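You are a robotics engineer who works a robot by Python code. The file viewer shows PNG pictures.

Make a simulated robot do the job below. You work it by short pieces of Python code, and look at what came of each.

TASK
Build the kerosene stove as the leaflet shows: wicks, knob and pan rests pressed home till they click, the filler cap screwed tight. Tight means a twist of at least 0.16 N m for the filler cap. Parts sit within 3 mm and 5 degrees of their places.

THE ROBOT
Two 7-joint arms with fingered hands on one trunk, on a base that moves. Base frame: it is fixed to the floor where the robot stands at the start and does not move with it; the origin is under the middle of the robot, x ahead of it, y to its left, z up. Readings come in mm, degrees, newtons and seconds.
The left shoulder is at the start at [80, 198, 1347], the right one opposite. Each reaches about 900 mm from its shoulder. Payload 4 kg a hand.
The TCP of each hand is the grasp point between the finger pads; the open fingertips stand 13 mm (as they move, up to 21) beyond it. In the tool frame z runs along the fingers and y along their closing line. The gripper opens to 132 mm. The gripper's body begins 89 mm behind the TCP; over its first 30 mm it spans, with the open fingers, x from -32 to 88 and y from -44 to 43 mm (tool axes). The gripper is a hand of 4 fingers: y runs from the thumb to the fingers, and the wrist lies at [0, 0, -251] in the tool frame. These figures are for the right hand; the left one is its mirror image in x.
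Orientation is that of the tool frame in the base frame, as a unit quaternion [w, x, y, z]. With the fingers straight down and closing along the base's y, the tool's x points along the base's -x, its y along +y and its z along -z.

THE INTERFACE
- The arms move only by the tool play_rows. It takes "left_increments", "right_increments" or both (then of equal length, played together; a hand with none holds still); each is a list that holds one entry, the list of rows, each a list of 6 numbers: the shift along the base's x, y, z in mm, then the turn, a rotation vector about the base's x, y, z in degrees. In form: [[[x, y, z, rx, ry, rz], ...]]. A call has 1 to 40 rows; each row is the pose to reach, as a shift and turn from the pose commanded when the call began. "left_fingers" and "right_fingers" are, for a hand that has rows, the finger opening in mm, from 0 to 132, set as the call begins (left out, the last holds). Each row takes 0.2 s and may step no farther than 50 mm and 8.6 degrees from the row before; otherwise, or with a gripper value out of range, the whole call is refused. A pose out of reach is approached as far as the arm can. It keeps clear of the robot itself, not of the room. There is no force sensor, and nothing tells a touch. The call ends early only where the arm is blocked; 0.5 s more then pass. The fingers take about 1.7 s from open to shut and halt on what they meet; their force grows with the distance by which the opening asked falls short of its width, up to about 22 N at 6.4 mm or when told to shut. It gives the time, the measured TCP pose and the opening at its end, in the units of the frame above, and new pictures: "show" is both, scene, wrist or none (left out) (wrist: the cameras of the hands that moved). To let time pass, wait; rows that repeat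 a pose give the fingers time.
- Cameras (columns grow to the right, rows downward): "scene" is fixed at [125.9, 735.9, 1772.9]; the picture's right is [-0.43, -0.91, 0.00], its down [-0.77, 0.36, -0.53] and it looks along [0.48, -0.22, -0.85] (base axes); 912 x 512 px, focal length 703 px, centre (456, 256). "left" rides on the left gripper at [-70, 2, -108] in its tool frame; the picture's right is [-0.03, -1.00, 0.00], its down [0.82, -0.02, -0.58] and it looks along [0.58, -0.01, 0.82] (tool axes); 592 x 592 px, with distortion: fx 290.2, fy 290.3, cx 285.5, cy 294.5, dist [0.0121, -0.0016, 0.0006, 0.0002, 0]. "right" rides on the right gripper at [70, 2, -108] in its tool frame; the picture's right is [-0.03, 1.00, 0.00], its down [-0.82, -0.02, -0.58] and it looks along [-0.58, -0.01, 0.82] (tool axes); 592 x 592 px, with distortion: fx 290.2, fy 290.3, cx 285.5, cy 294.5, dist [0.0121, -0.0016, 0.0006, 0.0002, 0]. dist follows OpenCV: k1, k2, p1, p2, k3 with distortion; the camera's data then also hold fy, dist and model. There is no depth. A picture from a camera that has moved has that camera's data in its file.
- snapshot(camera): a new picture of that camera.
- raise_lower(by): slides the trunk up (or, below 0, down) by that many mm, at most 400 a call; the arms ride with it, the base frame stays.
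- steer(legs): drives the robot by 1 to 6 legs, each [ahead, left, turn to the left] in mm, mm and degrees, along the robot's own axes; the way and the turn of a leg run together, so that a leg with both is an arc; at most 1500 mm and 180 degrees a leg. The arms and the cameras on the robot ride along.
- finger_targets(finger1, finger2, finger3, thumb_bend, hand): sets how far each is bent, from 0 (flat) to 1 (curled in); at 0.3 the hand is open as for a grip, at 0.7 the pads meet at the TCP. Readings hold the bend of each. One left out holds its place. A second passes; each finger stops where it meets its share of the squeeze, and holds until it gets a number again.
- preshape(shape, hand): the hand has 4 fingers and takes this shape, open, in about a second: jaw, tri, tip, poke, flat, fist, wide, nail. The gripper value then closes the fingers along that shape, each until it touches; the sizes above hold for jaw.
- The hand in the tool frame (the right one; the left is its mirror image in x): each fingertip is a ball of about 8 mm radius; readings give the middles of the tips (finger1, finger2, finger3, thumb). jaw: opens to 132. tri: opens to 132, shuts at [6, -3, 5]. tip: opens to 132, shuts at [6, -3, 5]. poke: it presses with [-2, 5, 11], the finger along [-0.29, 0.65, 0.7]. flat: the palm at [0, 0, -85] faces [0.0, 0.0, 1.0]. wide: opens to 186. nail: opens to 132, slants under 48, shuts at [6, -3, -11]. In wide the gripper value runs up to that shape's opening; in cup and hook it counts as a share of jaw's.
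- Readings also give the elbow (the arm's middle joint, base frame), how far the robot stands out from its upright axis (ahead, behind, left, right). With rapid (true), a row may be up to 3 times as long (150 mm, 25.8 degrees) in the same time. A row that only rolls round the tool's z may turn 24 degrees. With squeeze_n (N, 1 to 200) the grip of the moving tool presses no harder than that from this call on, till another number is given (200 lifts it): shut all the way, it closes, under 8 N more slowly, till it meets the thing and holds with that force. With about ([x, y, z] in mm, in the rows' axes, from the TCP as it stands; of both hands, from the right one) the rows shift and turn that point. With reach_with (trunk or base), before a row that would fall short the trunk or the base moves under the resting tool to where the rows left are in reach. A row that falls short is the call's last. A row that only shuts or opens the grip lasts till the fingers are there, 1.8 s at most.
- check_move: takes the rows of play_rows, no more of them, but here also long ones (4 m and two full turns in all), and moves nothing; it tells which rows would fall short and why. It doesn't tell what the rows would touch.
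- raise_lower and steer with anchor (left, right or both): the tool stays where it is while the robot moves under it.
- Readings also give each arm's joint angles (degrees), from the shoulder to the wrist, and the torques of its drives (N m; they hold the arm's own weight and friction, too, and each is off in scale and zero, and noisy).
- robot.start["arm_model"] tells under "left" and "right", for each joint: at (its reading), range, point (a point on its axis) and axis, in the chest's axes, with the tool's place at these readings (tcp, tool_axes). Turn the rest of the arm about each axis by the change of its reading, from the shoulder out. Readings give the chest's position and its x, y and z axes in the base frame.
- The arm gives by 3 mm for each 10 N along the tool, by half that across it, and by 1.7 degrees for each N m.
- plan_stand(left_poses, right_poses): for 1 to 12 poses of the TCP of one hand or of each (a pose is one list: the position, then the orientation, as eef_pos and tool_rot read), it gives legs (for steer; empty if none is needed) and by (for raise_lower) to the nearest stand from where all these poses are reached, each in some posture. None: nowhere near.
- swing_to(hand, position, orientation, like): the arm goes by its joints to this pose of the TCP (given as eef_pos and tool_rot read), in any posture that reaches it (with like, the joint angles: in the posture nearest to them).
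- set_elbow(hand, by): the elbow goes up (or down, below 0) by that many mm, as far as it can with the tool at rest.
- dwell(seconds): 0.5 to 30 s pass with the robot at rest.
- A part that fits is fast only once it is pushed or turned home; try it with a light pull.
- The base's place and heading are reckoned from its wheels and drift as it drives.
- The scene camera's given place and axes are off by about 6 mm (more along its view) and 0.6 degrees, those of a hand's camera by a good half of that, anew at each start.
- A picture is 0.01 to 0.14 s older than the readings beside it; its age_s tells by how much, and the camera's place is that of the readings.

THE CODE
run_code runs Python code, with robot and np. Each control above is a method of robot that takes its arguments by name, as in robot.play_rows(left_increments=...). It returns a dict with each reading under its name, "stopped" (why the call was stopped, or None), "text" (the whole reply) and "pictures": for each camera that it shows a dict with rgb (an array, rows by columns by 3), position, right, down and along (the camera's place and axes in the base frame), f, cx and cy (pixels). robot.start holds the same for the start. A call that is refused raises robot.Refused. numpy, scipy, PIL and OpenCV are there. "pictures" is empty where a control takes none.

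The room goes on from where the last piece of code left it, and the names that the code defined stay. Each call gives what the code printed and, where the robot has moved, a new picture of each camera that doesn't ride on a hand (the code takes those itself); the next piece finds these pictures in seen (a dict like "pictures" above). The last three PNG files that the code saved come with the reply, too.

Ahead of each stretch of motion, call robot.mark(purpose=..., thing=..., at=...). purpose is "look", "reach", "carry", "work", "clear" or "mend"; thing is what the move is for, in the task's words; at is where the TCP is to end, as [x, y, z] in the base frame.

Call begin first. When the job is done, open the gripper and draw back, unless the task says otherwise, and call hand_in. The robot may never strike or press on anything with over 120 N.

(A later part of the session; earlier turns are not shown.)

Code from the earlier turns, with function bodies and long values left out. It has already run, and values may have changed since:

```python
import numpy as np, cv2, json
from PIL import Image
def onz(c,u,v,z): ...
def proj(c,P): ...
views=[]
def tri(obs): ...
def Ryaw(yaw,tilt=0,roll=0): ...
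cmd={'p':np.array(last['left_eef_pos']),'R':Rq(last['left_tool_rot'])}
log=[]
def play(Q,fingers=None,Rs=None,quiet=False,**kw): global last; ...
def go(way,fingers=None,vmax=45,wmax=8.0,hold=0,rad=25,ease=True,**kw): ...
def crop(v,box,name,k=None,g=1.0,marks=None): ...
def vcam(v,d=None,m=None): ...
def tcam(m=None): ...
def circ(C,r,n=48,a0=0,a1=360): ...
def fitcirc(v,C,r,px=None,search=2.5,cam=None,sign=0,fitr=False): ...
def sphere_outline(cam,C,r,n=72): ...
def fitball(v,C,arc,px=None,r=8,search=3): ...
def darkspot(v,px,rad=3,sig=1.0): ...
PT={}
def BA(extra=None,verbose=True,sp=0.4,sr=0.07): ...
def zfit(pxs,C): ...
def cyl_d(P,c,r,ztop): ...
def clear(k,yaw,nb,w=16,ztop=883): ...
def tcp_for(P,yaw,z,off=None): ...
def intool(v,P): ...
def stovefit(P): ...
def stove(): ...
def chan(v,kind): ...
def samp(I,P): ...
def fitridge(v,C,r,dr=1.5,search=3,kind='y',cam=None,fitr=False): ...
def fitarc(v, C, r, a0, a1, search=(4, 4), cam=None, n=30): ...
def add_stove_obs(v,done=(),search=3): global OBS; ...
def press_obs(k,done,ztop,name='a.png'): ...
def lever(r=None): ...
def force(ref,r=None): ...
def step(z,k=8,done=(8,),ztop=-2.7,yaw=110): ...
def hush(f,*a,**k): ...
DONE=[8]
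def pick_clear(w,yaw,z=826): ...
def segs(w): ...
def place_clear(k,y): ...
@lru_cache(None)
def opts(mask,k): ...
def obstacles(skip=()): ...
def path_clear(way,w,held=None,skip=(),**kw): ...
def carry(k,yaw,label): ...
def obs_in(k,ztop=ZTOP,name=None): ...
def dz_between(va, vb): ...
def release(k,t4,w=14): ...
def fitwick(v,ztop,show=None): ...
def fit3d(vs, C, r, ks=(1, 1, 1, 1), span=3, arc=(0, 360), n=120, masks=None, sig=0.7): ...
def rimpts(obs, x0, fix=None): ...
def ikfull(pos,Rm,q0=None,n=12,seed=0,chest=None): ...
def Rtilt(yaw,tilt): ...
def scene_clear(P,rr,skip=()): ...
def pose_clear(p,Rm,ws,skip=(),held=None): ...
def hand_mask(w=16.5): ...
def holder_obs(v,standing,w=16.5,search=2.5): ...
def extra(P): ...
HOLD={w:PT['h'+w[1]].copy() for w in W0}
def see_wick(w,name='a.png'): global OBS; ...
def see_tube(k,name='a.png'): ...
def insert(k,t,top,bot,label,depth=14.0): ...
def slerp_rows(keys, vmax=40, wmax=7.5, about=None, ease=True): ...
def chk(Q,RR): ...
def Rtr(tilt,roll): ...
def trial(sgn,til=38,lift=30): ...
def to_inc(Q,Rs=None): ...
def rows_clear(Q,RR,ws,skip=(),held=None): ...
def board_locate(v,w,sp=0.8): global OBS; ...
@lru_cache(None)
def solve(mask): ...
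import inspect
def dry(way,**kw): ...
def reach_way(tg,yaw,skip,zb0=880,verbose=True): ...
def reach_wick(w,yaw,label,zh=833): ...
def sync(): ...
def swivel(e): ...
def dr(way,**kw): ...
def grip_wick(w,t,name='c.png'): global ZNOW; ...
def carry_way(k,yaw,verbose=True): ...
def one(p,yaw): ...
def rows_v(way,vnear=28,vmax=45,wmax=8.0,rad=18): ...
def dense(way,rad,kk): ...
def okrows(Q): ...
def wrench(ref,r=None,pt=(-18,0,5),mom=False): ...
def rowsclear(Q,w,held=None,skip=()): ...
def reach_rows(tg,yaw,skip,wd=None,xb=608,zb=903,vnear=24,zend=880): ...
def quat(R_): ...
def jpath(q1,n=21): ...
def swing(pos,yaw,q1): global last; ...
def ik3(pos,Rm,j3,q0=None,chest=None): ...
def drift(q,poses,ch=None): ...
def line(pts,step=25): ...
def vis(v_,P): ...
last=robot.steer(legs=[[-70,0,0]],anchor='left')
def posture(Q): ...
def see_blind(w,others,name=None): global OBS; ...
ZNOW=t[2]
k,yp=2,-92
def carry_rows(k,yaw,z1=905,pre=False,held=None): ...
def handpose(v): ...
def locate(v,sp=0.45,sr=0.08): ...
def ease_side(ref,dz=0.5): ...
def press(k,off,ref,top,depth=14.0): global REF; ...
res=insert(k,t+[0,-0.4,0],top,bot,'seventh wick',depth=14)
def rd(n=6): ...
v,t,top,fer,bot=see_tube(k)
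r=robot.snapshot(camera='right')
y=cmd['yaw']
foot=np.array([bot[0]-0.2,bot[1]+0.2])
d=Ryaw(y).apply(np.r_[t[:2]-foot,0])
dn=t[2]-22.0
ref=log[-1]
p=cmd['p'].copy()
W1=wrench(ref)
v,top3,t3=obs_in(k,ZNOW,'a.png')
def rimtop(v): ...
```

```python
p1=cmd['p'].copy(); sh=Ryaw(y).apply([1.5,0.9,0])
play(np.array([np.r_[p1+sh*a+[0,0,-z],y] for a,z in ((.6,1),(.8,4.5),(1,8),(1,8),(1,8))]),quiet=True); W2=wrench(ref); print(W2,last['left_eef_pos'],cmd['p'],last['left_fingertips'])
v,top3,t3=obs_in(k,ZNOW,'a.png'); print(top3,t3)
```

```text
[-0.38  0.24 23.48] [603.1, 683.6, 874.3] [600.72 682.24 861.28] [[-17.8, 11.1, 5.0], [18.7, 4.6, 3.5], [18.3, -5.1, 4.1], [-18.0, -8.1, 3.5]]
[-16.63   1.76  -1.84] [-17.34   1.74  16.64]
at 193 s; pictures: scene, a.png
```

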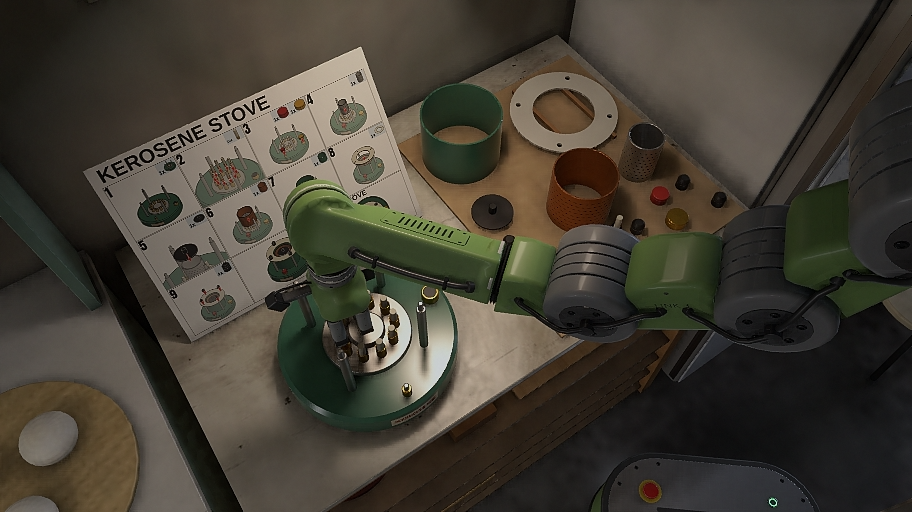

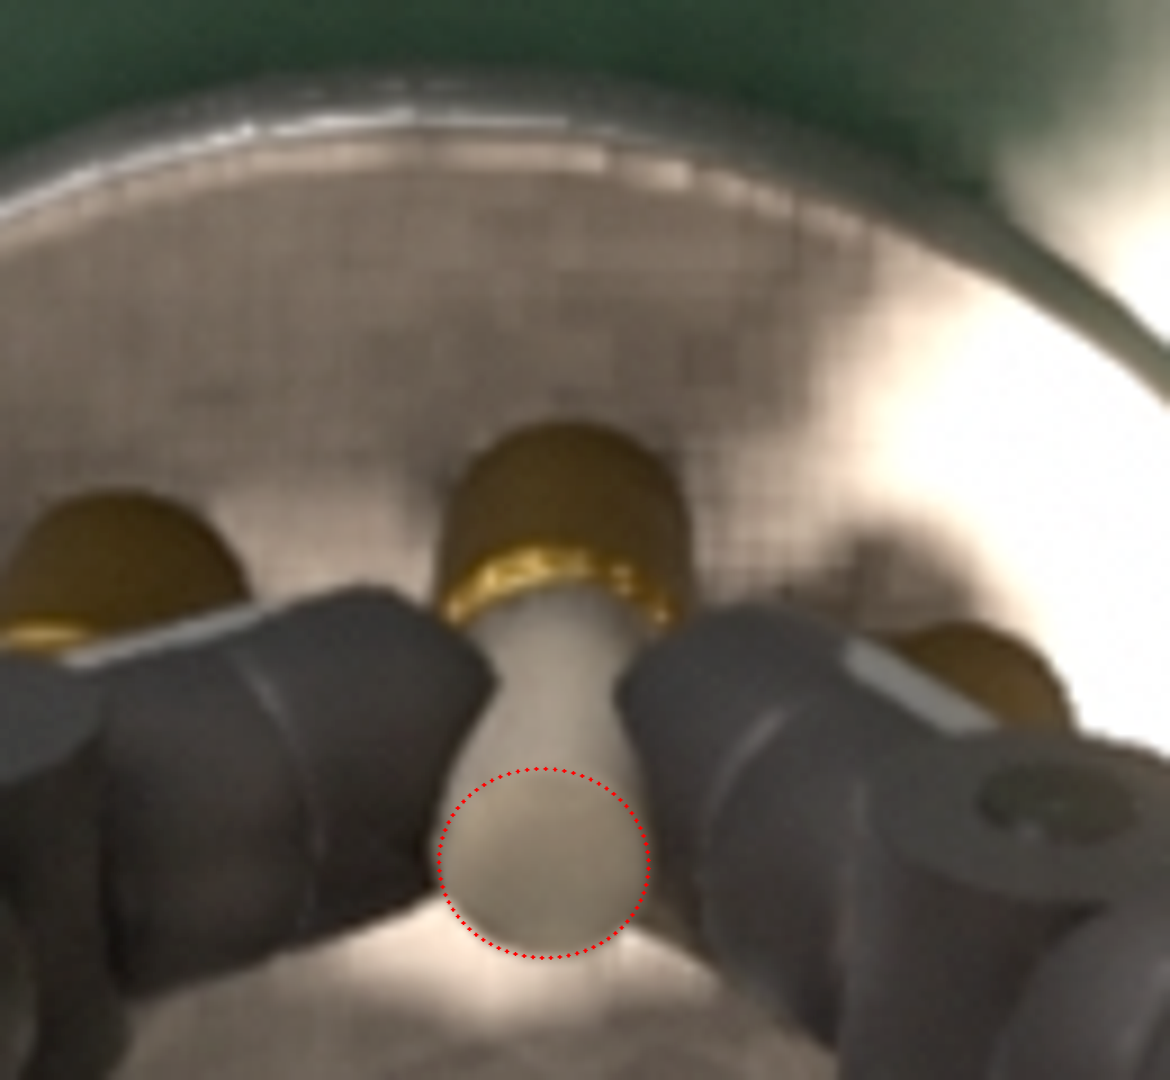

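```python
p2=cmd['p'].copy()
play(np.array([np.r_[p2+Ryaw(y).apply([.3,0,0])+[0,0,-3.2],y]]*3),quiet=True); print(wrench(ref),last['left_eef_pos'],cmd['p'])
v,top3,t3=obs_in(k,ZNOW); print(top3,t3)
pe=p1+sh*0.25; z0=876.6
play(np.array([np.r_[(p2+(pe-p2)*a)[:2],z,y] for a,z in ((.3,866),(.7,872),(1,z0-1),(1,z0),(1,z0))]),quiet=True); print(wrench(ref),last['left_eef_pos'],cmd['p'])
v,top3,t3=obs_in(k,ZNOW,'a.png'); print(top3,t3); va=v
```

```text
[-0.64 -0.83 28.78] [602.5, 683.0, 872.5] [600.71 681.94 858.08]
[-16.49   2.12  -1.84] [-16.7    1.77  15.52]
[0.8  1.45 1.56] [601.4, 683.2, 875.9] [601.44 683.34 876.6 ]
[-17.47   1.56  -1.84] [-17.59   1.22  18.03]
at 195 s; pictures: scene, a.png
```

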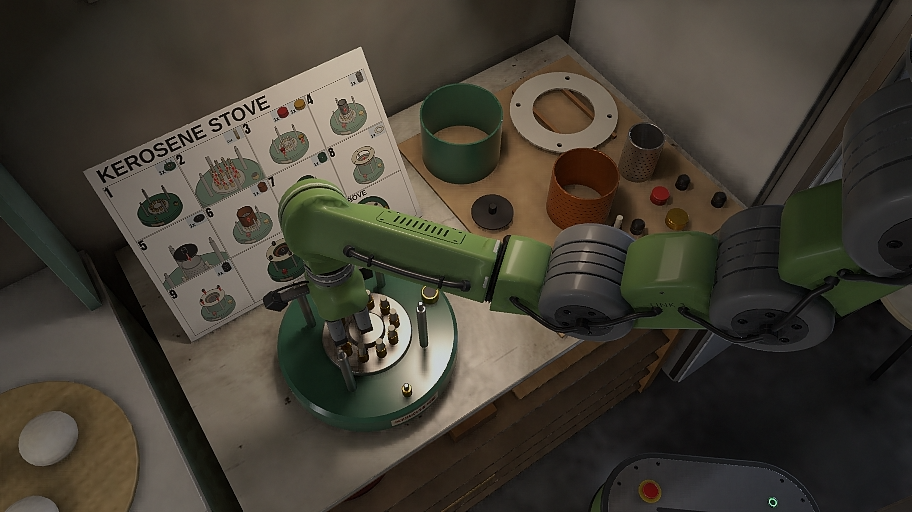

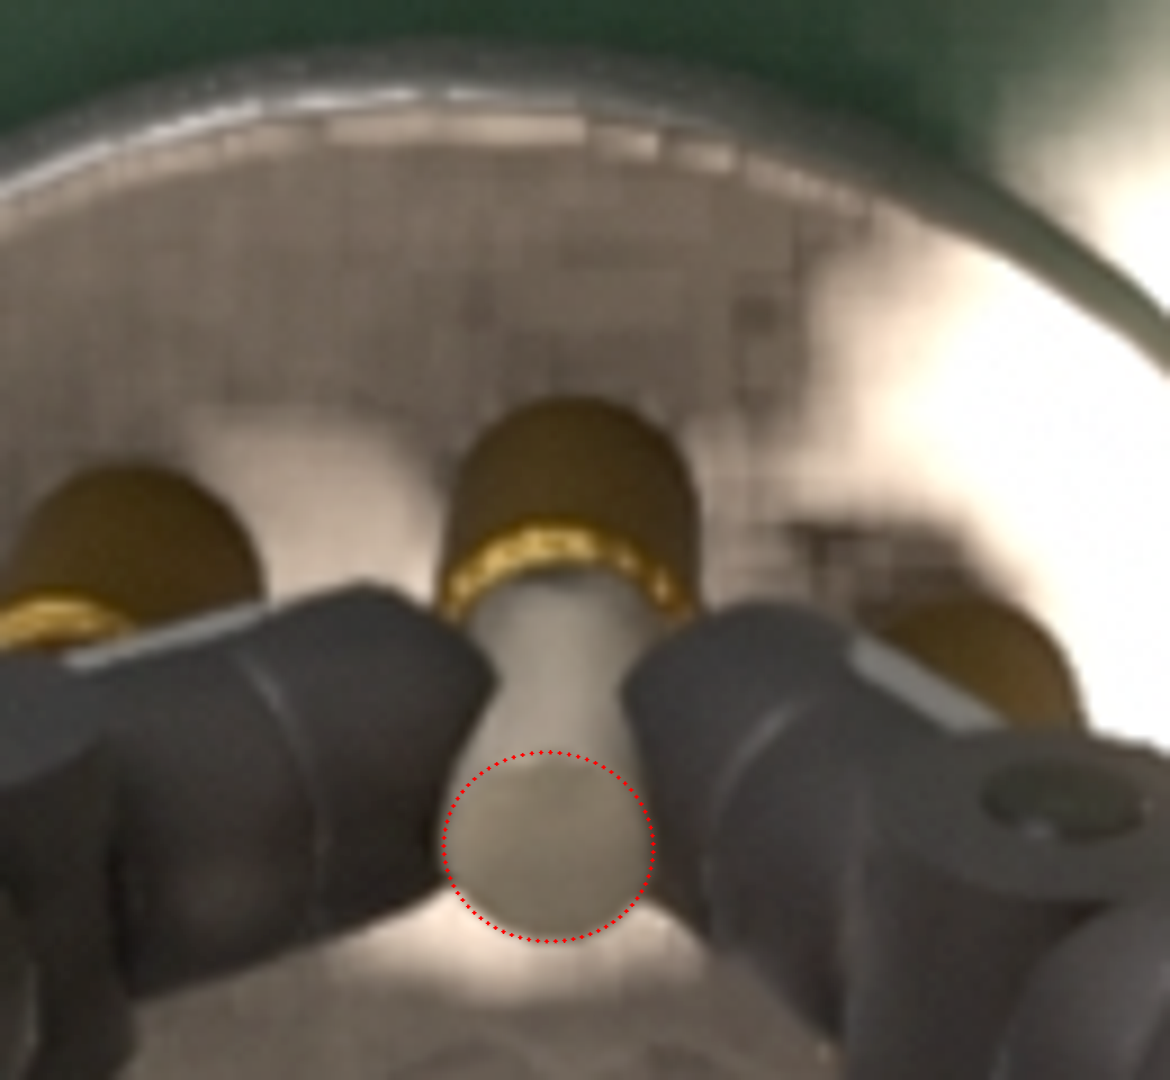

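```python
def shift_px(v0,v1,box=(255,195,305,228)):
    a=cv2.cvtColor(v0['rgb'],cv2.COLOR_RGB2GRAY).astype(np.float32); b=cv2.cvtColor(v1['rgb'],cv2.COLOR_RGB2GRAY).astype(np.float32)
    T=a[box[1]:box[3],box[0]:box[2]]; M=np.array([[1,0,box[0]],[0,1,box[1]]],np.float32)
    cc,M=cv2.findTransformECC(T,b,M,cv2.MOTION_TRANSLATION,(3,100,1e-5),None,3); return (M[:,2]-box[:2]).round(2),round(cc,2)
p=cmd['p']+Ryaw(y).apply([-.3,-.6,0])+[0,0,1.7]
play(np.array([np.r_[p,y]]*2),quiet=True); print(wrench(ref),last['left_eef_pos'],cmd['p'])
v,top4,t4=obs_in(k,ZNOW,'b.png'); print(top4,t4,shift_px(va,v))
```

```text
[ 0.88  1.32 -2.86] [601.4, 683.2, 876.4] [602.05 683.62 878.3 ]
[-17.77   1.55  -1.84] [-17.71   1.21  18.61] (array([ 0.17, -0.35]), 0.98)
at 195 s; pictures: scene, b.png
```

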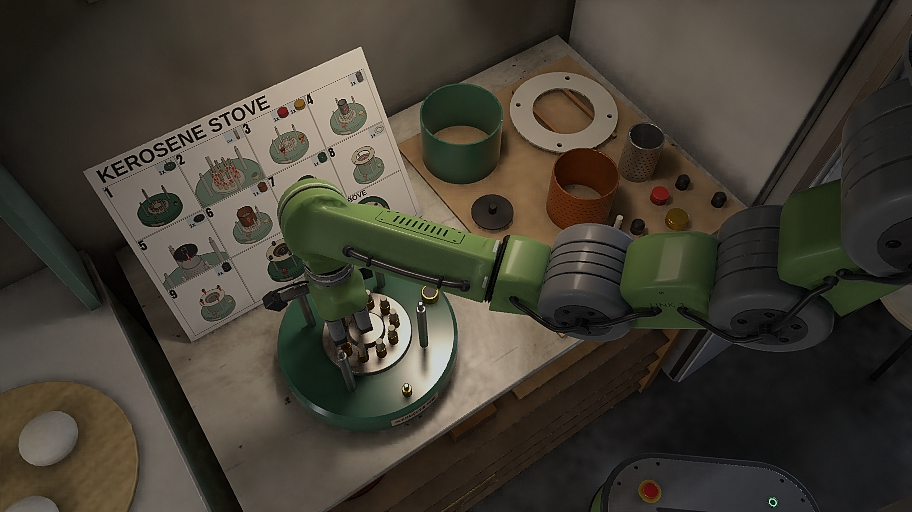

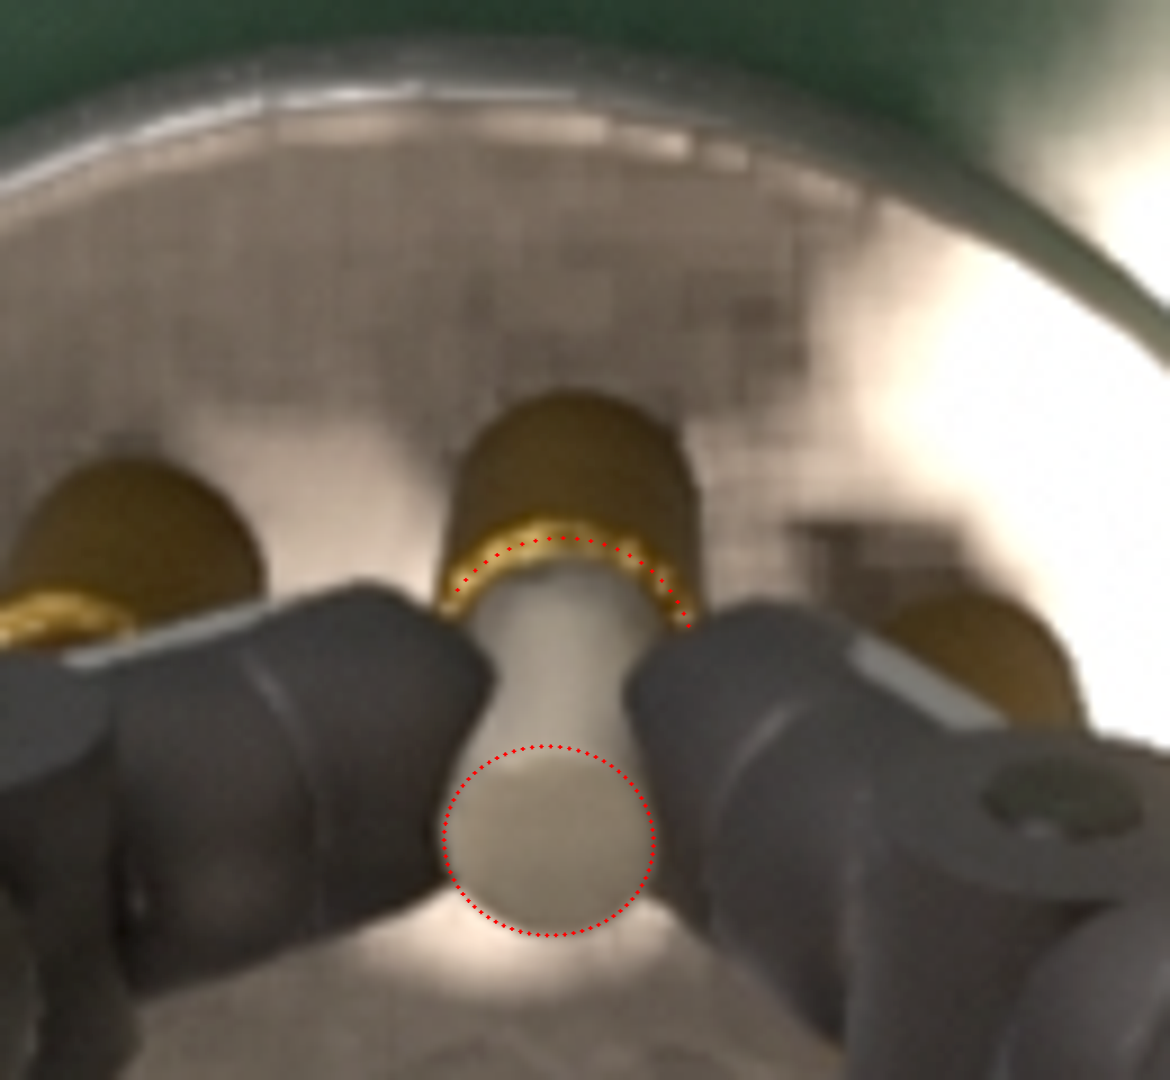

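```python
W=wrench(ref)
for dz in (0.9,1.3):
    p=cmd['p']+Ryaw(y).apply([-W[0]*.45,-W[1]*.45,0])+[0,0,dz]
    play(np.array([np.r_[p,y]]*2),quiet=True); W=wrench(ref); print(W,last['left_eef_pos'],cmd['p'])
    v,top4,t4=obs_in(k,ZNOW,'b.png'); print(top4,t4,shift_px(va,v))
    if W[2]>-2: break
```

```text
[-1.08 -0.25 -3.63] [602.5, 683.1, 875.3] [602.65 683.99 879.2 ]
[-17.72   1.55  -1.84] [-17.8    1.32  18.2 ] (array([ 0.15, -0.3 ]), 0.98)
[0.53 0.62 0.18] [602.4, 684.1, 880.1] [602.52 683.51 880.5 ]
[-17.53   1.81  -1.84] [-17.4    2.15  22.38] (array([-0.47, -1.74]), 0.91)
at 197 s; pictures: scene, b.png
```

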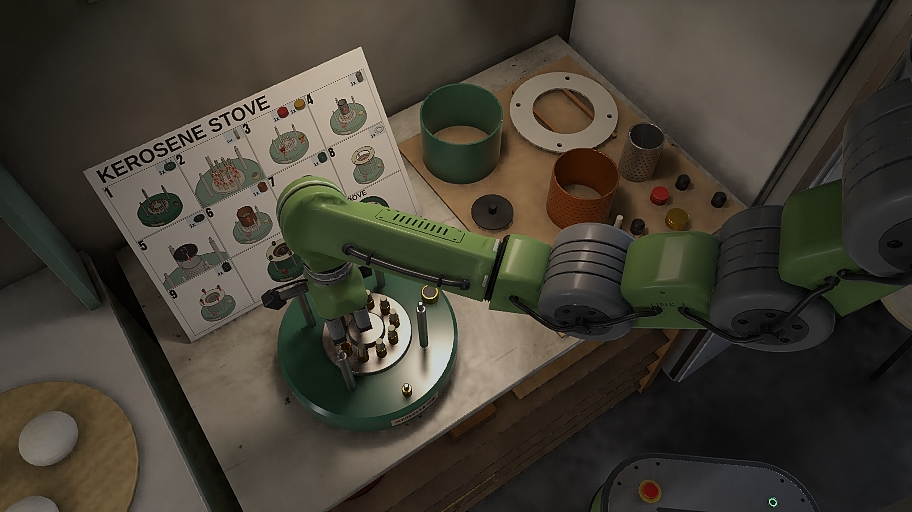

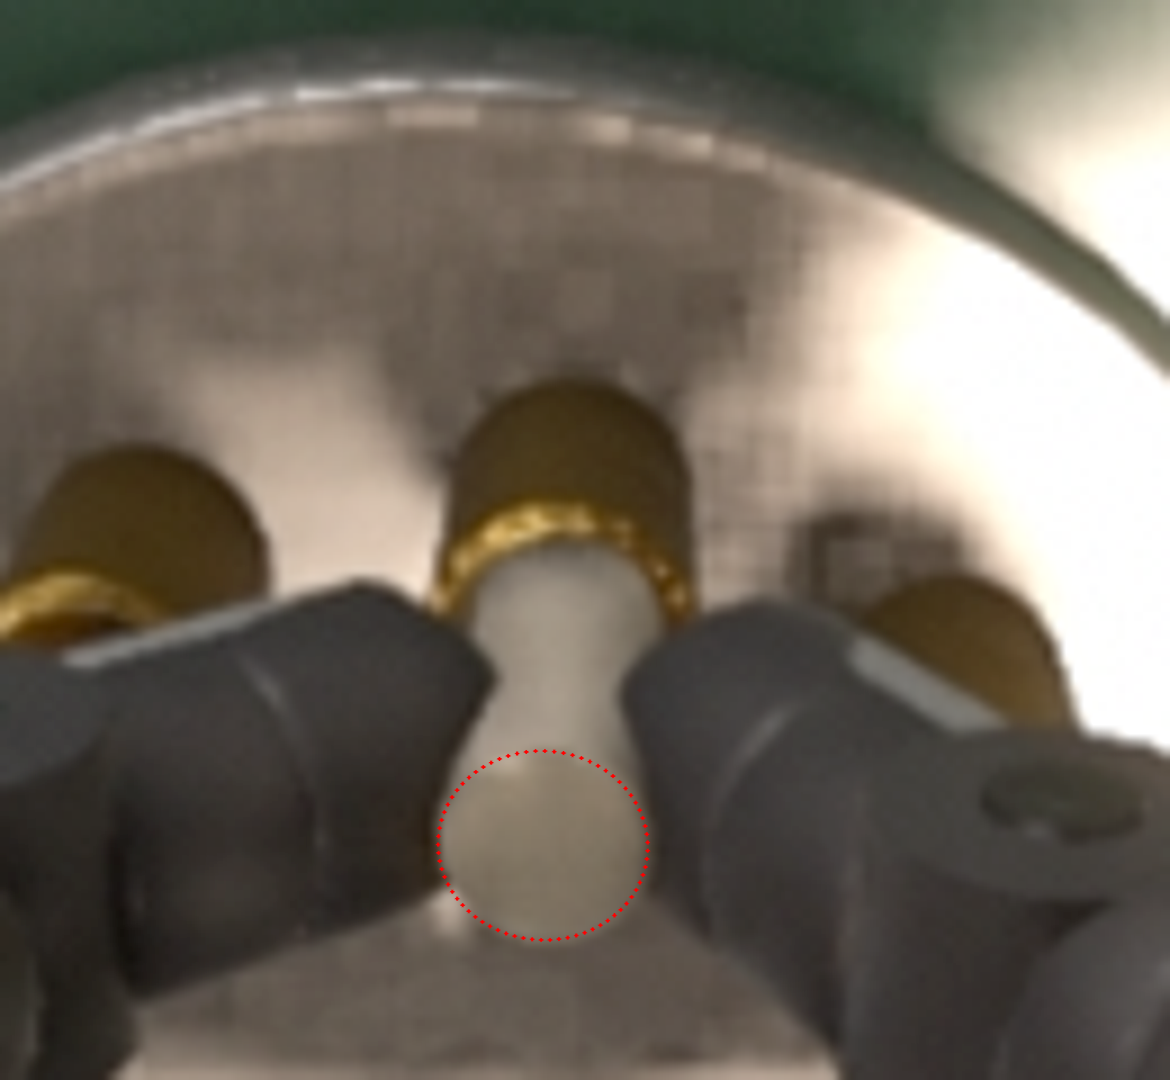

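```python
def ladder(pts,y): return np.array([np.r_[p_,y] for p_ in pts])
def seat(k,t,bot,label,Fp=21.):
    # in, press with the outward lean taken off, ease off, light pull
    global REF,VA
    y=cmd['yaw']; R_=Ryaw(y); foot=np.array([bot[0]-0.15,bot[1]+0.3]); d=R_.apply(np.r_[t[:2]-foot,0]); p=cmd['p']+d; assert np.linalg.norm(d)<3
    robot.mark(purpose='work',thing='press the '+label+' home',at=[float(p[0]),float(p[1]),875.])
    dn=t[2]-22.3; h=t[2]-45
    play(ladder([p+[0,0,-z] for z in (3+h*.6,7+h,11+h,(11+h+dn)/2,dn,dn)],y),quiet=True); REF=ref=log[-1]
    v,top2,t2=obs_in(k,ZNOW); print('in: top',top2,'tube',t2,last['left_eef_pos'],cmd['p'])
    if abs(top2[0]+18)>1.3 or t2[2]>24.5: print('CHECK'); obs_in(k,ZNOW,'b.png'); return False
    p=cmd['p'].copy(); zf=p[2]-(22.3-18.3); S=np.array(last['chest position'])+np.array(last['chest axes']).T@np.array([78,197.3,0]); inw=np.r_[(S-p)[:2],0]; inw/=np.linalg.norm(inw)
    dep=Fp/1.63
    play(ladder([np.r_[(p+inw*1.1*max(0,zf-z)/dep)[:2],z] for z in (p[2]-1.5,p[2]-3.2,zf-1,zf-dep*.35,zf-dep*.7,zf-dep,zf-dep)],y),fingers=0,squeeze_n=200,quiet=True)
    W=wrench(ref); print('pressed',W,last['left_eef_pos'])
    if W[2]<17.5: play(ladder([cmd['p']+[0,0,-(Fp-W[2])/1.63]]*2,y),quiet=True); W=wrench(ref); print('topped up',W)
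    p1=cmd['p'].copy(); z0=p1[2]+(W[2]-1.0)/1.55; pe=p+R_.apply([-W[0]*.25,-W[1]*.25,0])
    play(ladder([np.r_[(p1+(pe-p1)*a)[:2],z] for a,z in ((.45,z0-7),(.8,z0-2.8),(1,z0-.8),(1,z0),(1,z0))],y),quiet=True)
    return pulltest(k,ref)
def pulltest(k,ref,target=2.6):
    y=cmd['yaw']; W=wrench(ref); va,topa,ta=obs_in(k,ZNOW); print('eased off',W,last['left_eef_pos'],cmd['p'])
    dz=float(np.clip((W[2]+target)/1.9,0.4,2.6)); p=cmd['p']+Ryaw(y).apply([-W[0]*.35,-W[1]*.35,0])+[0,0,dz]
    play(ladder([(cmd['p']+p)/2,p,p],y),quiet=True); W=wrench(ref); v,top4,t4=obs_in(k,ZNOW,'b.png')
    print('pull +%.1f mm'%dz,W,last['left_eef_pos'],'tube px',shift_px(va,v),'top px',(proj(tcam(),top4)-proj(tcam(),topa))[0])
    return W,t4
robot.mark(purpose='mend',thing='lift the seventh wick clear and press it home again',at=[float(cmd['p'][0]),float(cmd['p'][1]),908.])
p=cmd['p'].copy()
play(ladder([np.r_[p[:2],z] for z in (886,896,904,908,908)],y),fingers=0,squeeze_n=8,quiet=True)
v,t,top,fer,bot=see_tube(k); print(log[14]['left_eef_pos'])
assert abs(top[0]+18)<0.8
res=seat(k,t,bot,'seventh wick')
```

```text
locate [ 0.43 -0.2  -0.25 -0.01 -0.01 -0.01] [('U1', [-1.0, -0.1]), ('U2', [0.1, 0.1]), ('U3', [0.2, -0.0])] pose-cmd [ 1.39 -0.77 -0.31]
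wick top [-17.91   1.19  -1.84] fer [-17.7    1.01  28.16] bot [-17.19   0.94  39.16] sc 15 17 10
tube in tool [-17.83   1.37  49.52]
[608.4, 639.7, 898.8]
in: top [-18.08   1.23  -1.84] tube [-17.98   1.23  22.42] [601.3, 682.4, 880.5] [602.41 684.   880.78]
pressed [-1.2  -1.23 19.2 ] [601.8, 683.1, 873.4]
eased off [-0.59 -0.91  1.82] [601.5, 682.9, 875.8] [602.1  683.71 875.63]
pull +2.3 mm [ 0.97  0.82 -4.4 ] [601.6, 683.1, 875.2] tube px (array([ 0.35, -0.44]), 0.97) top px [ 0.39 -0.86]
at 202 s; pictures: scene, a.png, b.png
```

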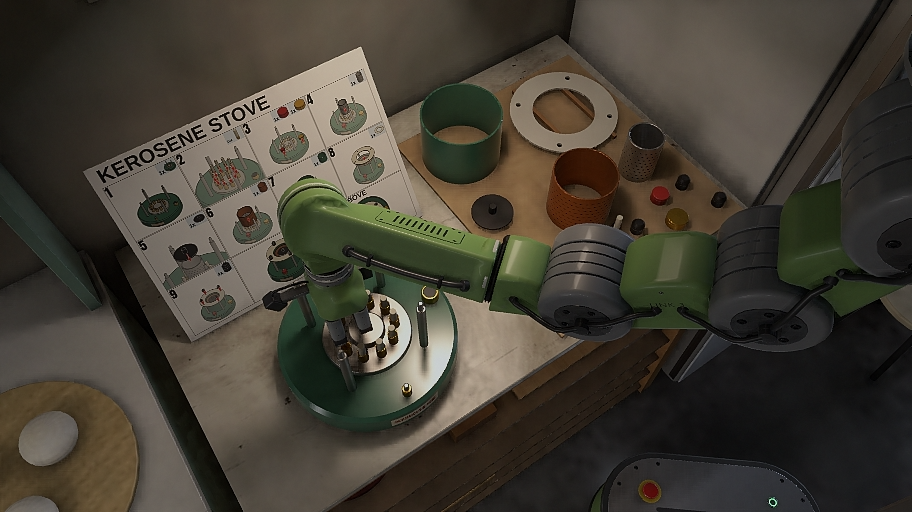

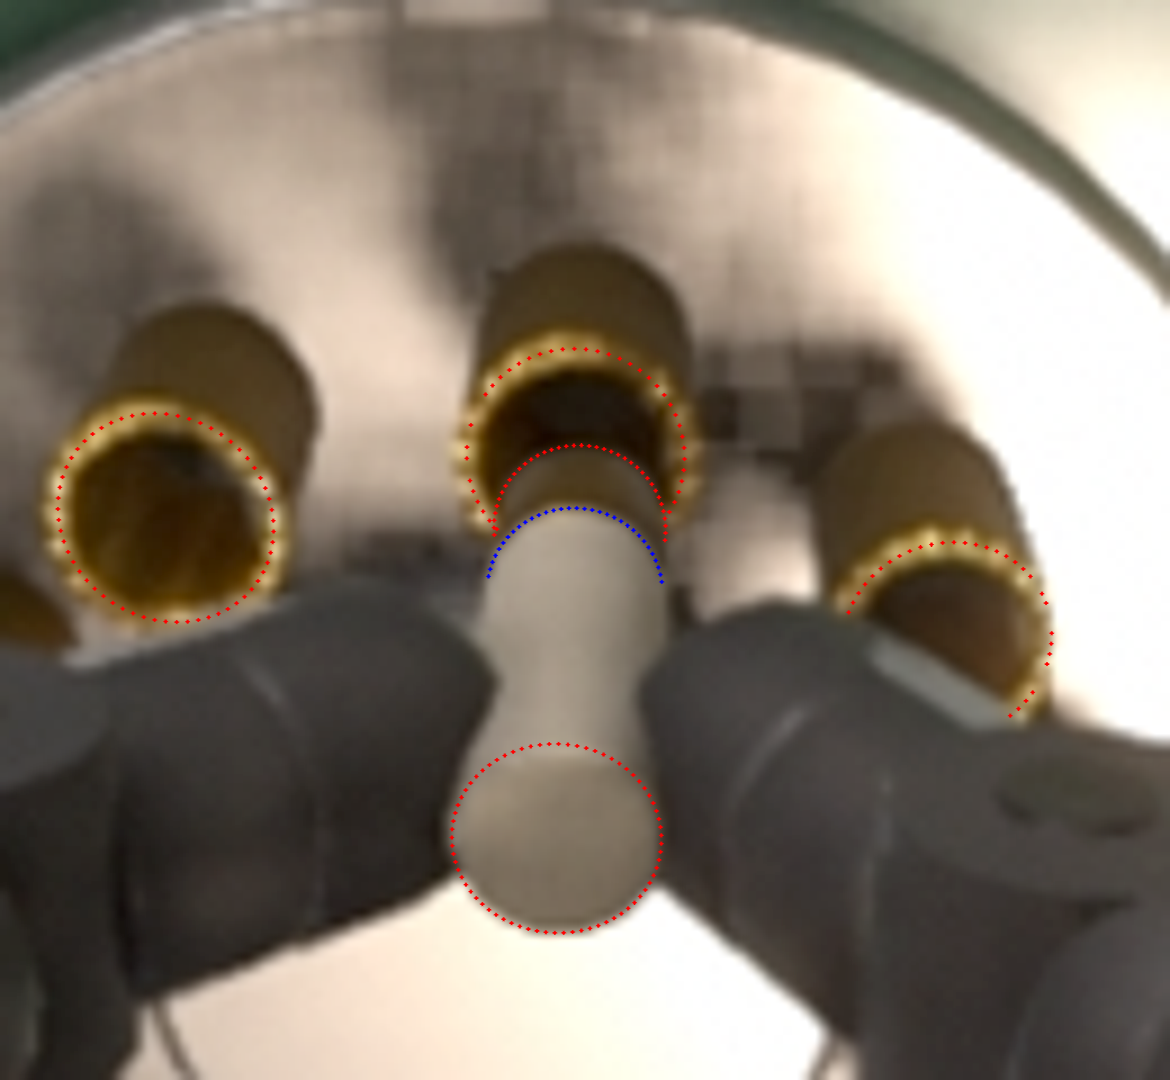

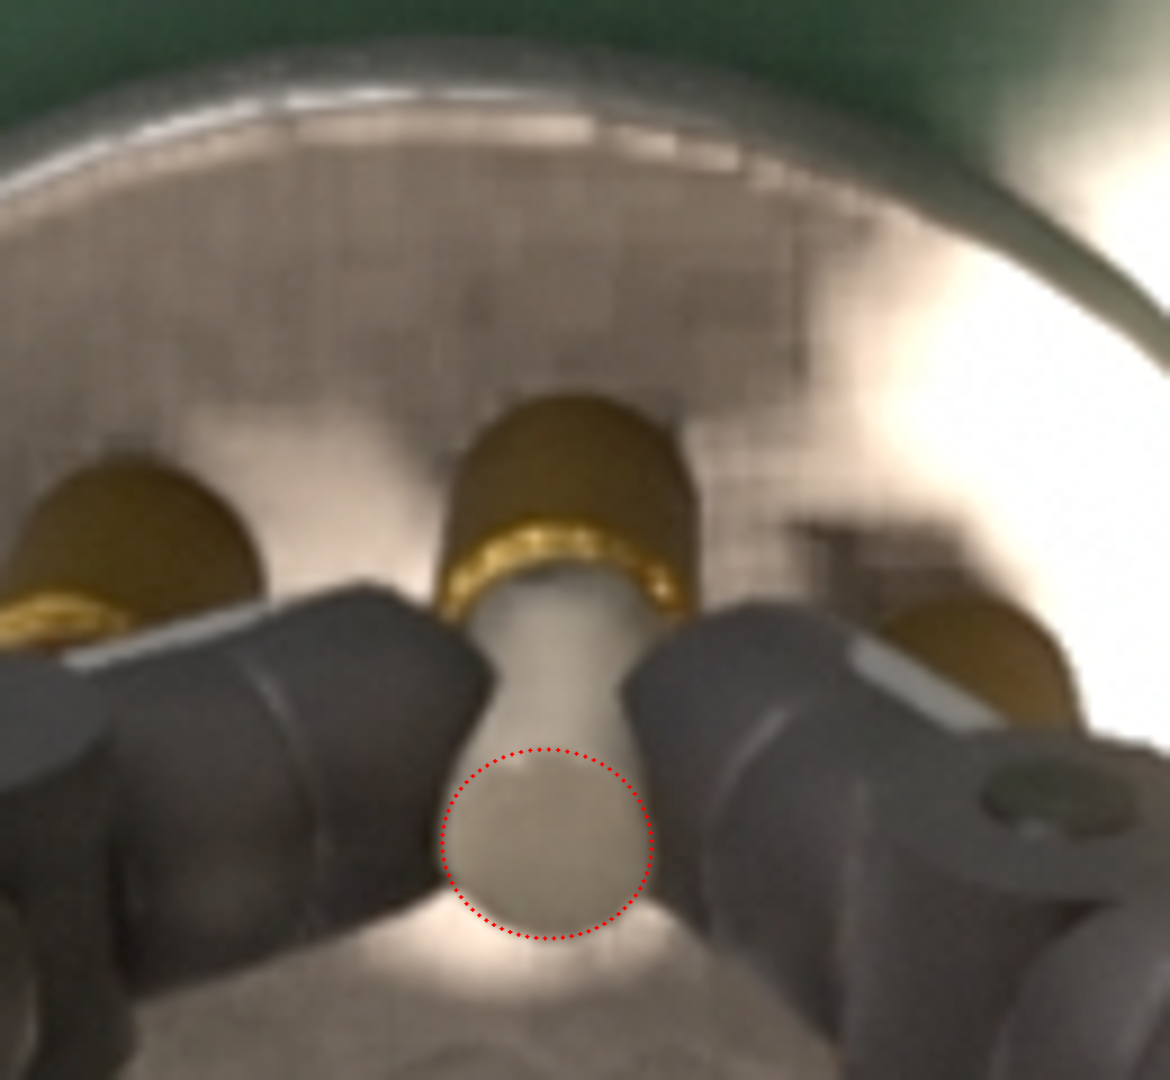

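```python
def release(k,w=14):
    robot.mark(purpose='clear',thing='the seated wick',at=list(map(float,cmd['p'])))
    play(ladder([cmd['p']+[0,0,-1.2]],cmd['yaw']),quiet=True); W=wrench(REF)
    play(ladder([cmd['p']],cmd['yaw']),fingers=w,quiet=True); DONE.append(k)
    v,top,t=obs_in(k,ztop=-1,name='c.png'); c=proj(tcam(),top)[0]
    hs=np.arange(15,30,.1); e=np.linalg.norm(proj(tcam(),t+np.c_[0*hs,0*hs,-hs])-c,axis=1)
    print('before opening',W,'released: wick proud %.1f'%hs[e.argmin()],'resid px %.1f'%e.min(),'w',last['left_gripper_width'])
src=inspect.getsource(pulltest).replace('(W[2]+target)/1.9','(W[2]+target)/2.4'); exec(src)
release(k,16)
ob=[]
for i in (81,82,83,84,80,61,62,43,0):
    vv=views[i]; px=proj(vcam(vv),PT['w9'])[0]
    if not(10<px[0]<580 and 10<px[1]<470): continue
    c,rr,P,scv=fitcirc(vv,PT['w9'],4.75,search=3); print(i,px.round(1),(c-px).round(1),round(scv,1),vv.get('d'), onz(vcam(vv),*c,828.68), onz(vcam(vv),*fitcirc(vv,PT['w8'],4.75,search=3)[0],828.68)-PT['w8'])
print(PT['w9'],HOLD if not isinstance(HOLD,dict) else HOLD.get('w9'),PT.get('h9'),PT.get('h8'),PT['w8'])
```

```text
before opening [ 0.13  0.   -0.81] released: wick proud 19.3 resid px 1.0 w 17.0
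81 [417.5 212.1] [-1.3 -1.5] 18.2 [-0.06  1.19  0.05 -0.01 -0.02 -0.05] [613.6  211.68 828.68] [ 0.02  0.02 -0.  ]
82 [429.  211.2] [-1.3 -1.5] 17.6 [ 0.44  2.35  0.5  -0.01 -0.02 -0.06] [613.63 211.65 828.68] [ 0.11  0.08 -0.  ]
83 [431.1 205.3] [-3.9  4.1] 18.2 None [613.   209.62 828.68] [-0.6  -2.27 -0.  ]
84 [397.7 190. ] [0.7 1.6] 19.4 None [614.55 210.22 828.68] [ 0.88 -1.22 -0.  ]
80 [231.  391.4] [ 0.1 -1.4] 13.2 [ 0.01  0.5  -0.77  0.09  0.    0.07] [613.62 212.97 828.68] [ 0.17  0.98 -0.  ]
61 [19.5 76.8] [ 1.5 -0. ] 15.2 [ 1.22  1.96  0.03 -0.05 -0.05  0.03] [613.6  211.47 828.68] [ 0.29  0.11 -0.  ]
0 [470.6  96.2] [-0.5  1.6] 13.4 None [613.27 211.5  828.68] [ 0.02  0.12 -0.  ]
[614.18 211.   828.69] [613.98 211.47 800.5 ] [613.98 211.47 800.5 ] [606.6  253.09 800.68] [606.43 252.86 828.68]
at 204 s; pictures: scene, c.png
```

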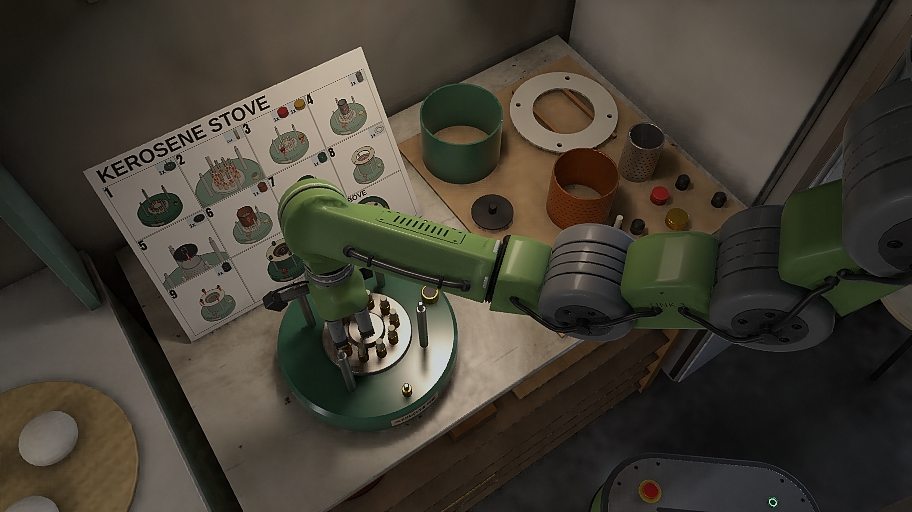

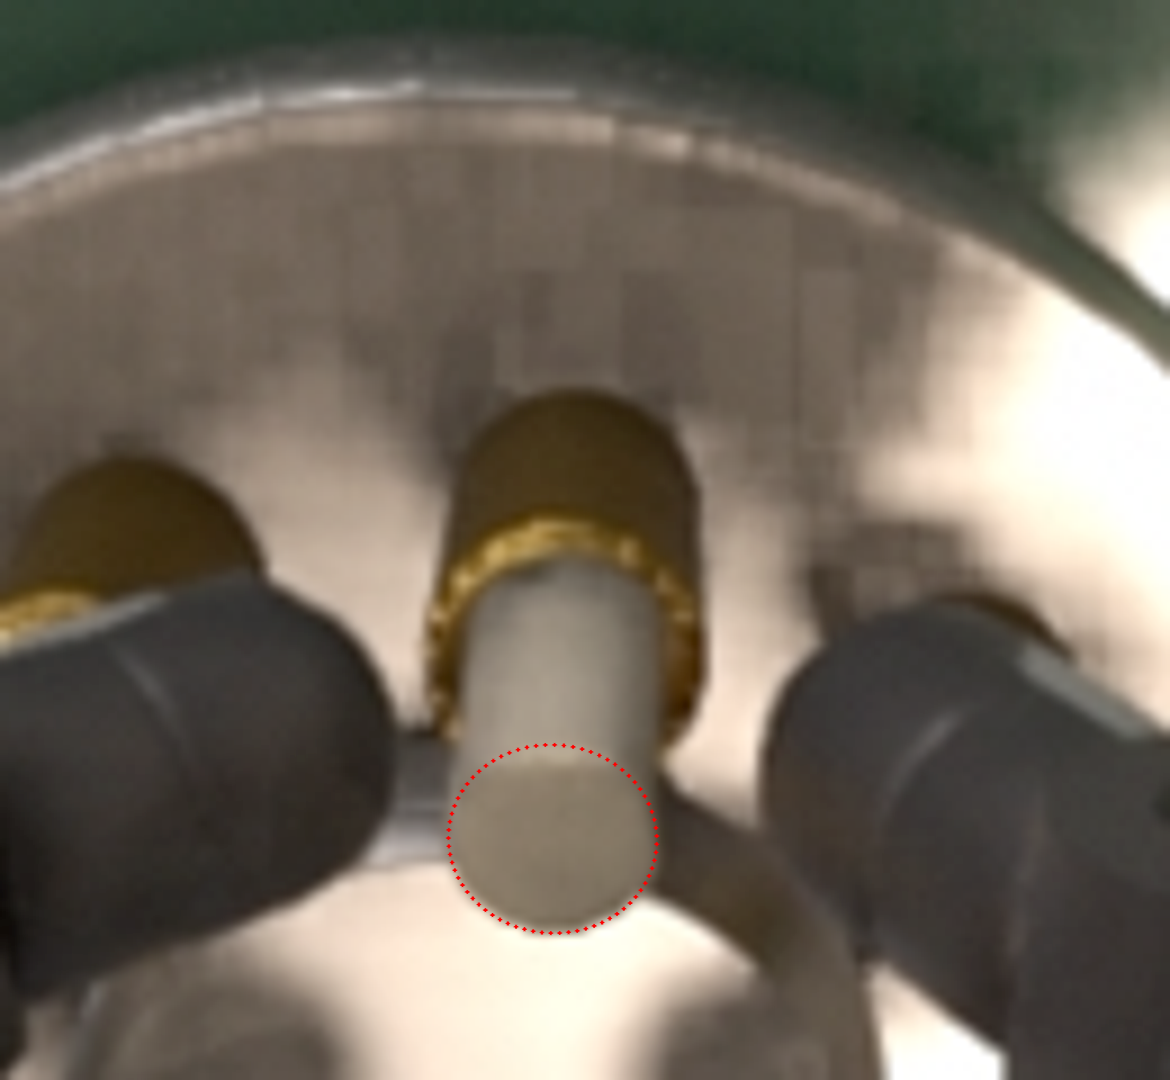

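```python
PT['w9']=np.array([613.57,211.6,828.68])
def tile(items,name,k=8,g=0.6,half=24):
    ims=[]
    for vv,P,mk in items:
        c=proj(vcam(vv),P)[0]; x0,y0=int(c[0])-half,int(c[1])-half
        crop(vv,(x0,y0,x0+2*half,y0+2*half),'/tmp/t.png',k,g,[proj(vcam(vv),m) for m in mk]); im=Image.open('/tmp/t.png').copy()
        a=np.array(im); cv2.putText(a,'%s (%d,%d)'%(vv.get('id','s'),x0,y0),(4,16),0,.5,(255,255,0),1); ims.append(a)
    n=3 if len(ims)>4 else 2
    while len(ims)%n: ims.append(np.zeros_like(ims[0]))
    Image.fromarray(np.vstack([np.hstack(ims[i:i+n]) for i in range(0,len(ims),n)])).save(name)
def where(P,lim=(15,577,15,470)):
    out=[]
    for vv in views:
        t_=intool(vv,P); px=proj(vcam(vv),P)[0]
        if (t_-[-70,2,-108])@[.58,0,.82]>30 and lim[0]<px[0]<lim[1] and lim[2]<px[1]<lim[3] and np.linalg.norm(t_)<260: out.append((vv['id'],px.round(0).astype(int).tolist(),int(np.linalg.norm(t_-[-70,2,-108]))))
    return out
R0=np.array([663.9,387,800]); print(where(R0)); R1=np.array([600,182,800]); print(where(R1))
tile([(views[i],R0,[]) for i in (91,80,43,31,37,68)],'a.png',half=36,k=6)
tile([(views[i],R1,[]) for i in (81,84,80,0,92,95)],'b.png',half=36,k=6)
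```

```text
[(0, [255, 148], 316), (1, [254, 147], 318), (2, [86, 172], 251), (31, [180, 301], 186), (37, [126, 255], 180), (43, [136, 318], 207), (45, [76, 315], 222), (46, [68, 323], 218), (47, [69, 323], 218), (58, [148, 200], 149), (59, [140, 200], 143), (60, [142, 200], 142), (61, [178, 393], 170), (62, [170, 400], 156), (63, [172, 401], 157), (64, [177, 400], 166), (65, [439, 160], 111), (66, [436, 189], 107), (67, [437, 207], 103), (68, [437, 220], 172), (69, [443, 226], 165), (70, [445, 223], 166), (80, [373, 235], 227), (90, [249, 116], 217), (91, [250, 118], 217)]
[(61, [52, 76], 274), (62, [34, 53], 264), (63, [37, 57], 264), (64, [47, 73], 269), (65, [428, 288], 313), (66, [427, 298], 312), (67, [428, 304], 311), (68, [272, 431], 286), (69, [272, 439], 282), (70, [273, 438], 281), (80, [214, 381], 325), (81, [364, 250], 163), (82, [370, 251], 155), (83, [371, 247], 154), (84, [354, 229], 183), (90, [462, 277], 298), (91, [462, 279], 299), (92, [419, 234], 168), (93, [421, 238], 163), (94, [421, 238], 162), (95, [398, 213], 193)]
at 204 s; pictures: a.png, t.png, b.png
```

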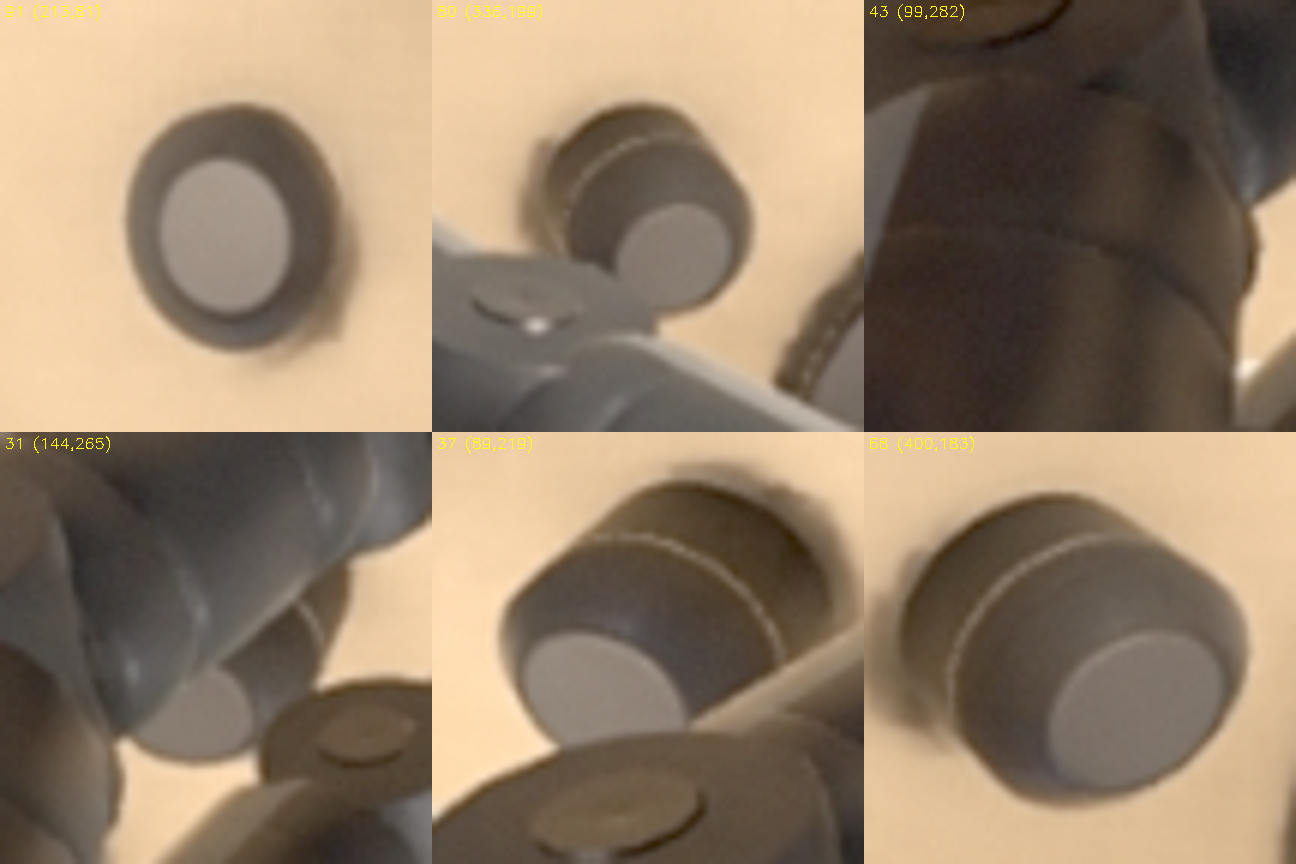

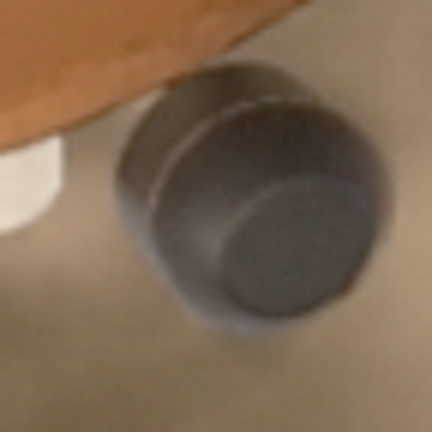

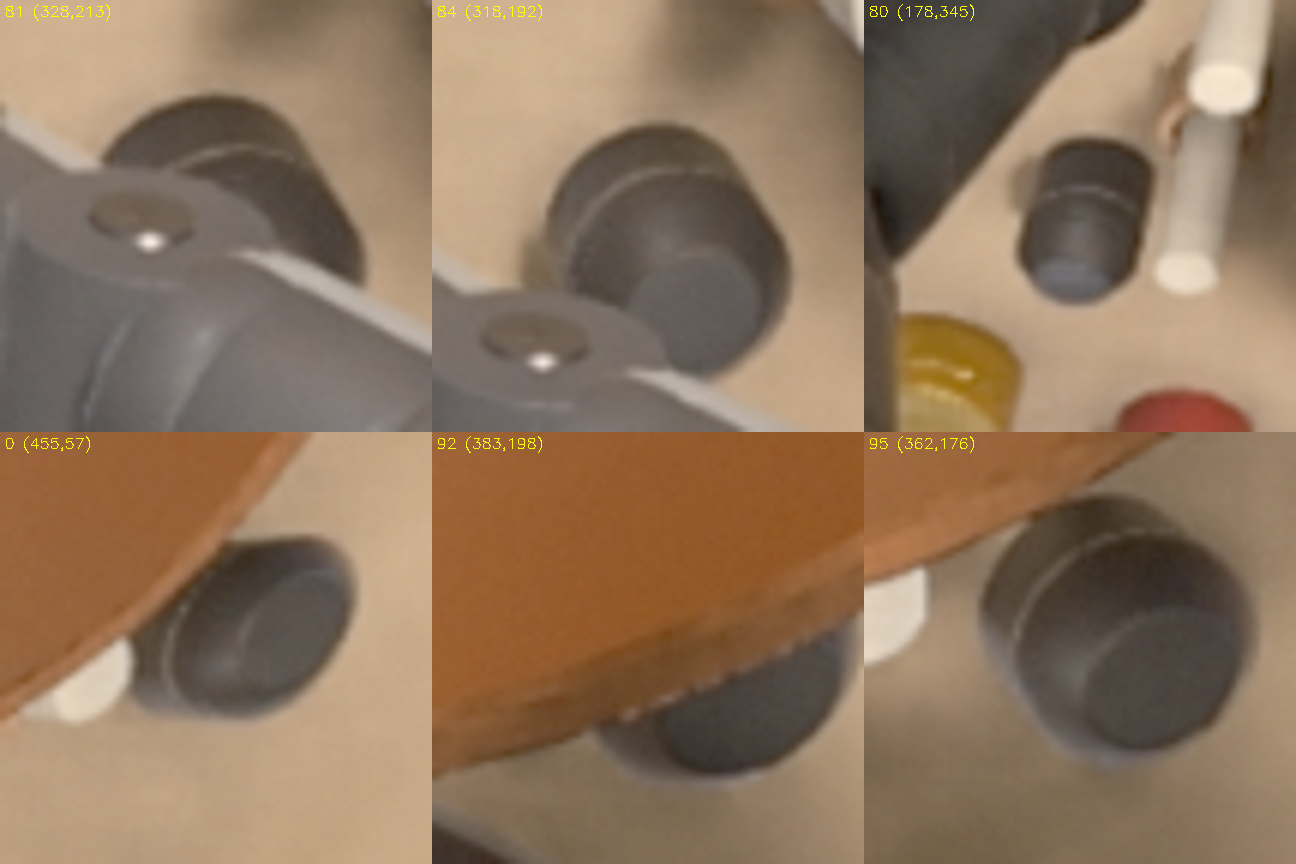

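```python
def pix(i,x0,y0,x,y,k=6,ox=0,oy=0): return (vcam(views[i]),np.array([x0+(x-ox+.5)/k-.5,y0+(y-oy+.5)/k-.5]))
P0,_=tri([pix(91,213,81,225,236),pix(80,336,199,673,256,ox=432),pix(68,400,183,1136,709,ox=864,oy=432),pix(37,89,219,604,698,ox=432,oy=432)])[:2]; print(P0,_)
vs=[views[i] for i in (91,80,68,69,37)]
xt,_=fit3d(vs,P0,7); print('top',xt)
xb,_=fit3d([views[i] for i in (68,69,37,80)],[xt[0],xt[1],786.4],10.5,ks=(0,0,0,1)); print('base',xb)
xw,_=fit3d([views[i] for i in (91,90)],[xt[0],xt[1],806],11,ks=(0,0,0,1)); print('widest',xw)
P1,_=tri([pix(84,318,192,694,310,ox=432),pix(80,178,345,1072,279,ox=864),pix(95,362,176,1162,678,ox=864,oy=432),pix(0,455,57,293,628,oy=432)])[:2]; print(P1,_)
for z in (786.4,796,798,800,806): pass
tile([(views[i],R0,[circ(xt[:3],xt[3]),circ([xt[0],xt[1],786.4],10.8),circ([xt[0],xt[1],807],10.8)]) for i in (91,80,68,37)],'a.png',half=36,k=8)
for yw in (-135,-145,-155,-165,-175):
    tg=tcp_for(PT['w9'],yw,826); print(yw,tg.round(0),pose_clear(tg,Ryaw(yw),[16,-5],skip=['w9'])[:4])
```

```text
[663.91 386.19 809.82] [0.5, 0.23, 0.16, 0.22]
top [663.89 386.   810.73   6.84]
base [663.89 386.   786.4   10.67]
widest [663.89 386.   806.    10.74]
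[601.23 177.6  809.52] [1.07, 0.71, 0.24, 0.6]
-135 [601. 199. 826.] [(2.0, 'rest1'), (6.1, 'orange'), (12.5, 'hw9'), (15.4, 'hw4')]
-145 [599. 201. 826.] [(2.0, 'rest1'), (11.7, 'orange'), (12.5, 'hw9'), (14.5, 'hw4')]
-155 [597. 204. 826.] [(2.1, 'rest1'), (12.5, 'hw9'), (13.5, 'orange'), (14.3, 'w3')]
-165 [596. 207. 826.] [(4.1, 'rest1'), (10.4, 'orange'), (12.2, 'w3'), (12.5, 'hw9')]
-175 [596. 210. 826.] [(4.6, 'orange'), (5.7, 'rest1'), (12.5, 'hw9'), (13.6, 'w3')]
at 204 s; pictures: t.png, a.png
```

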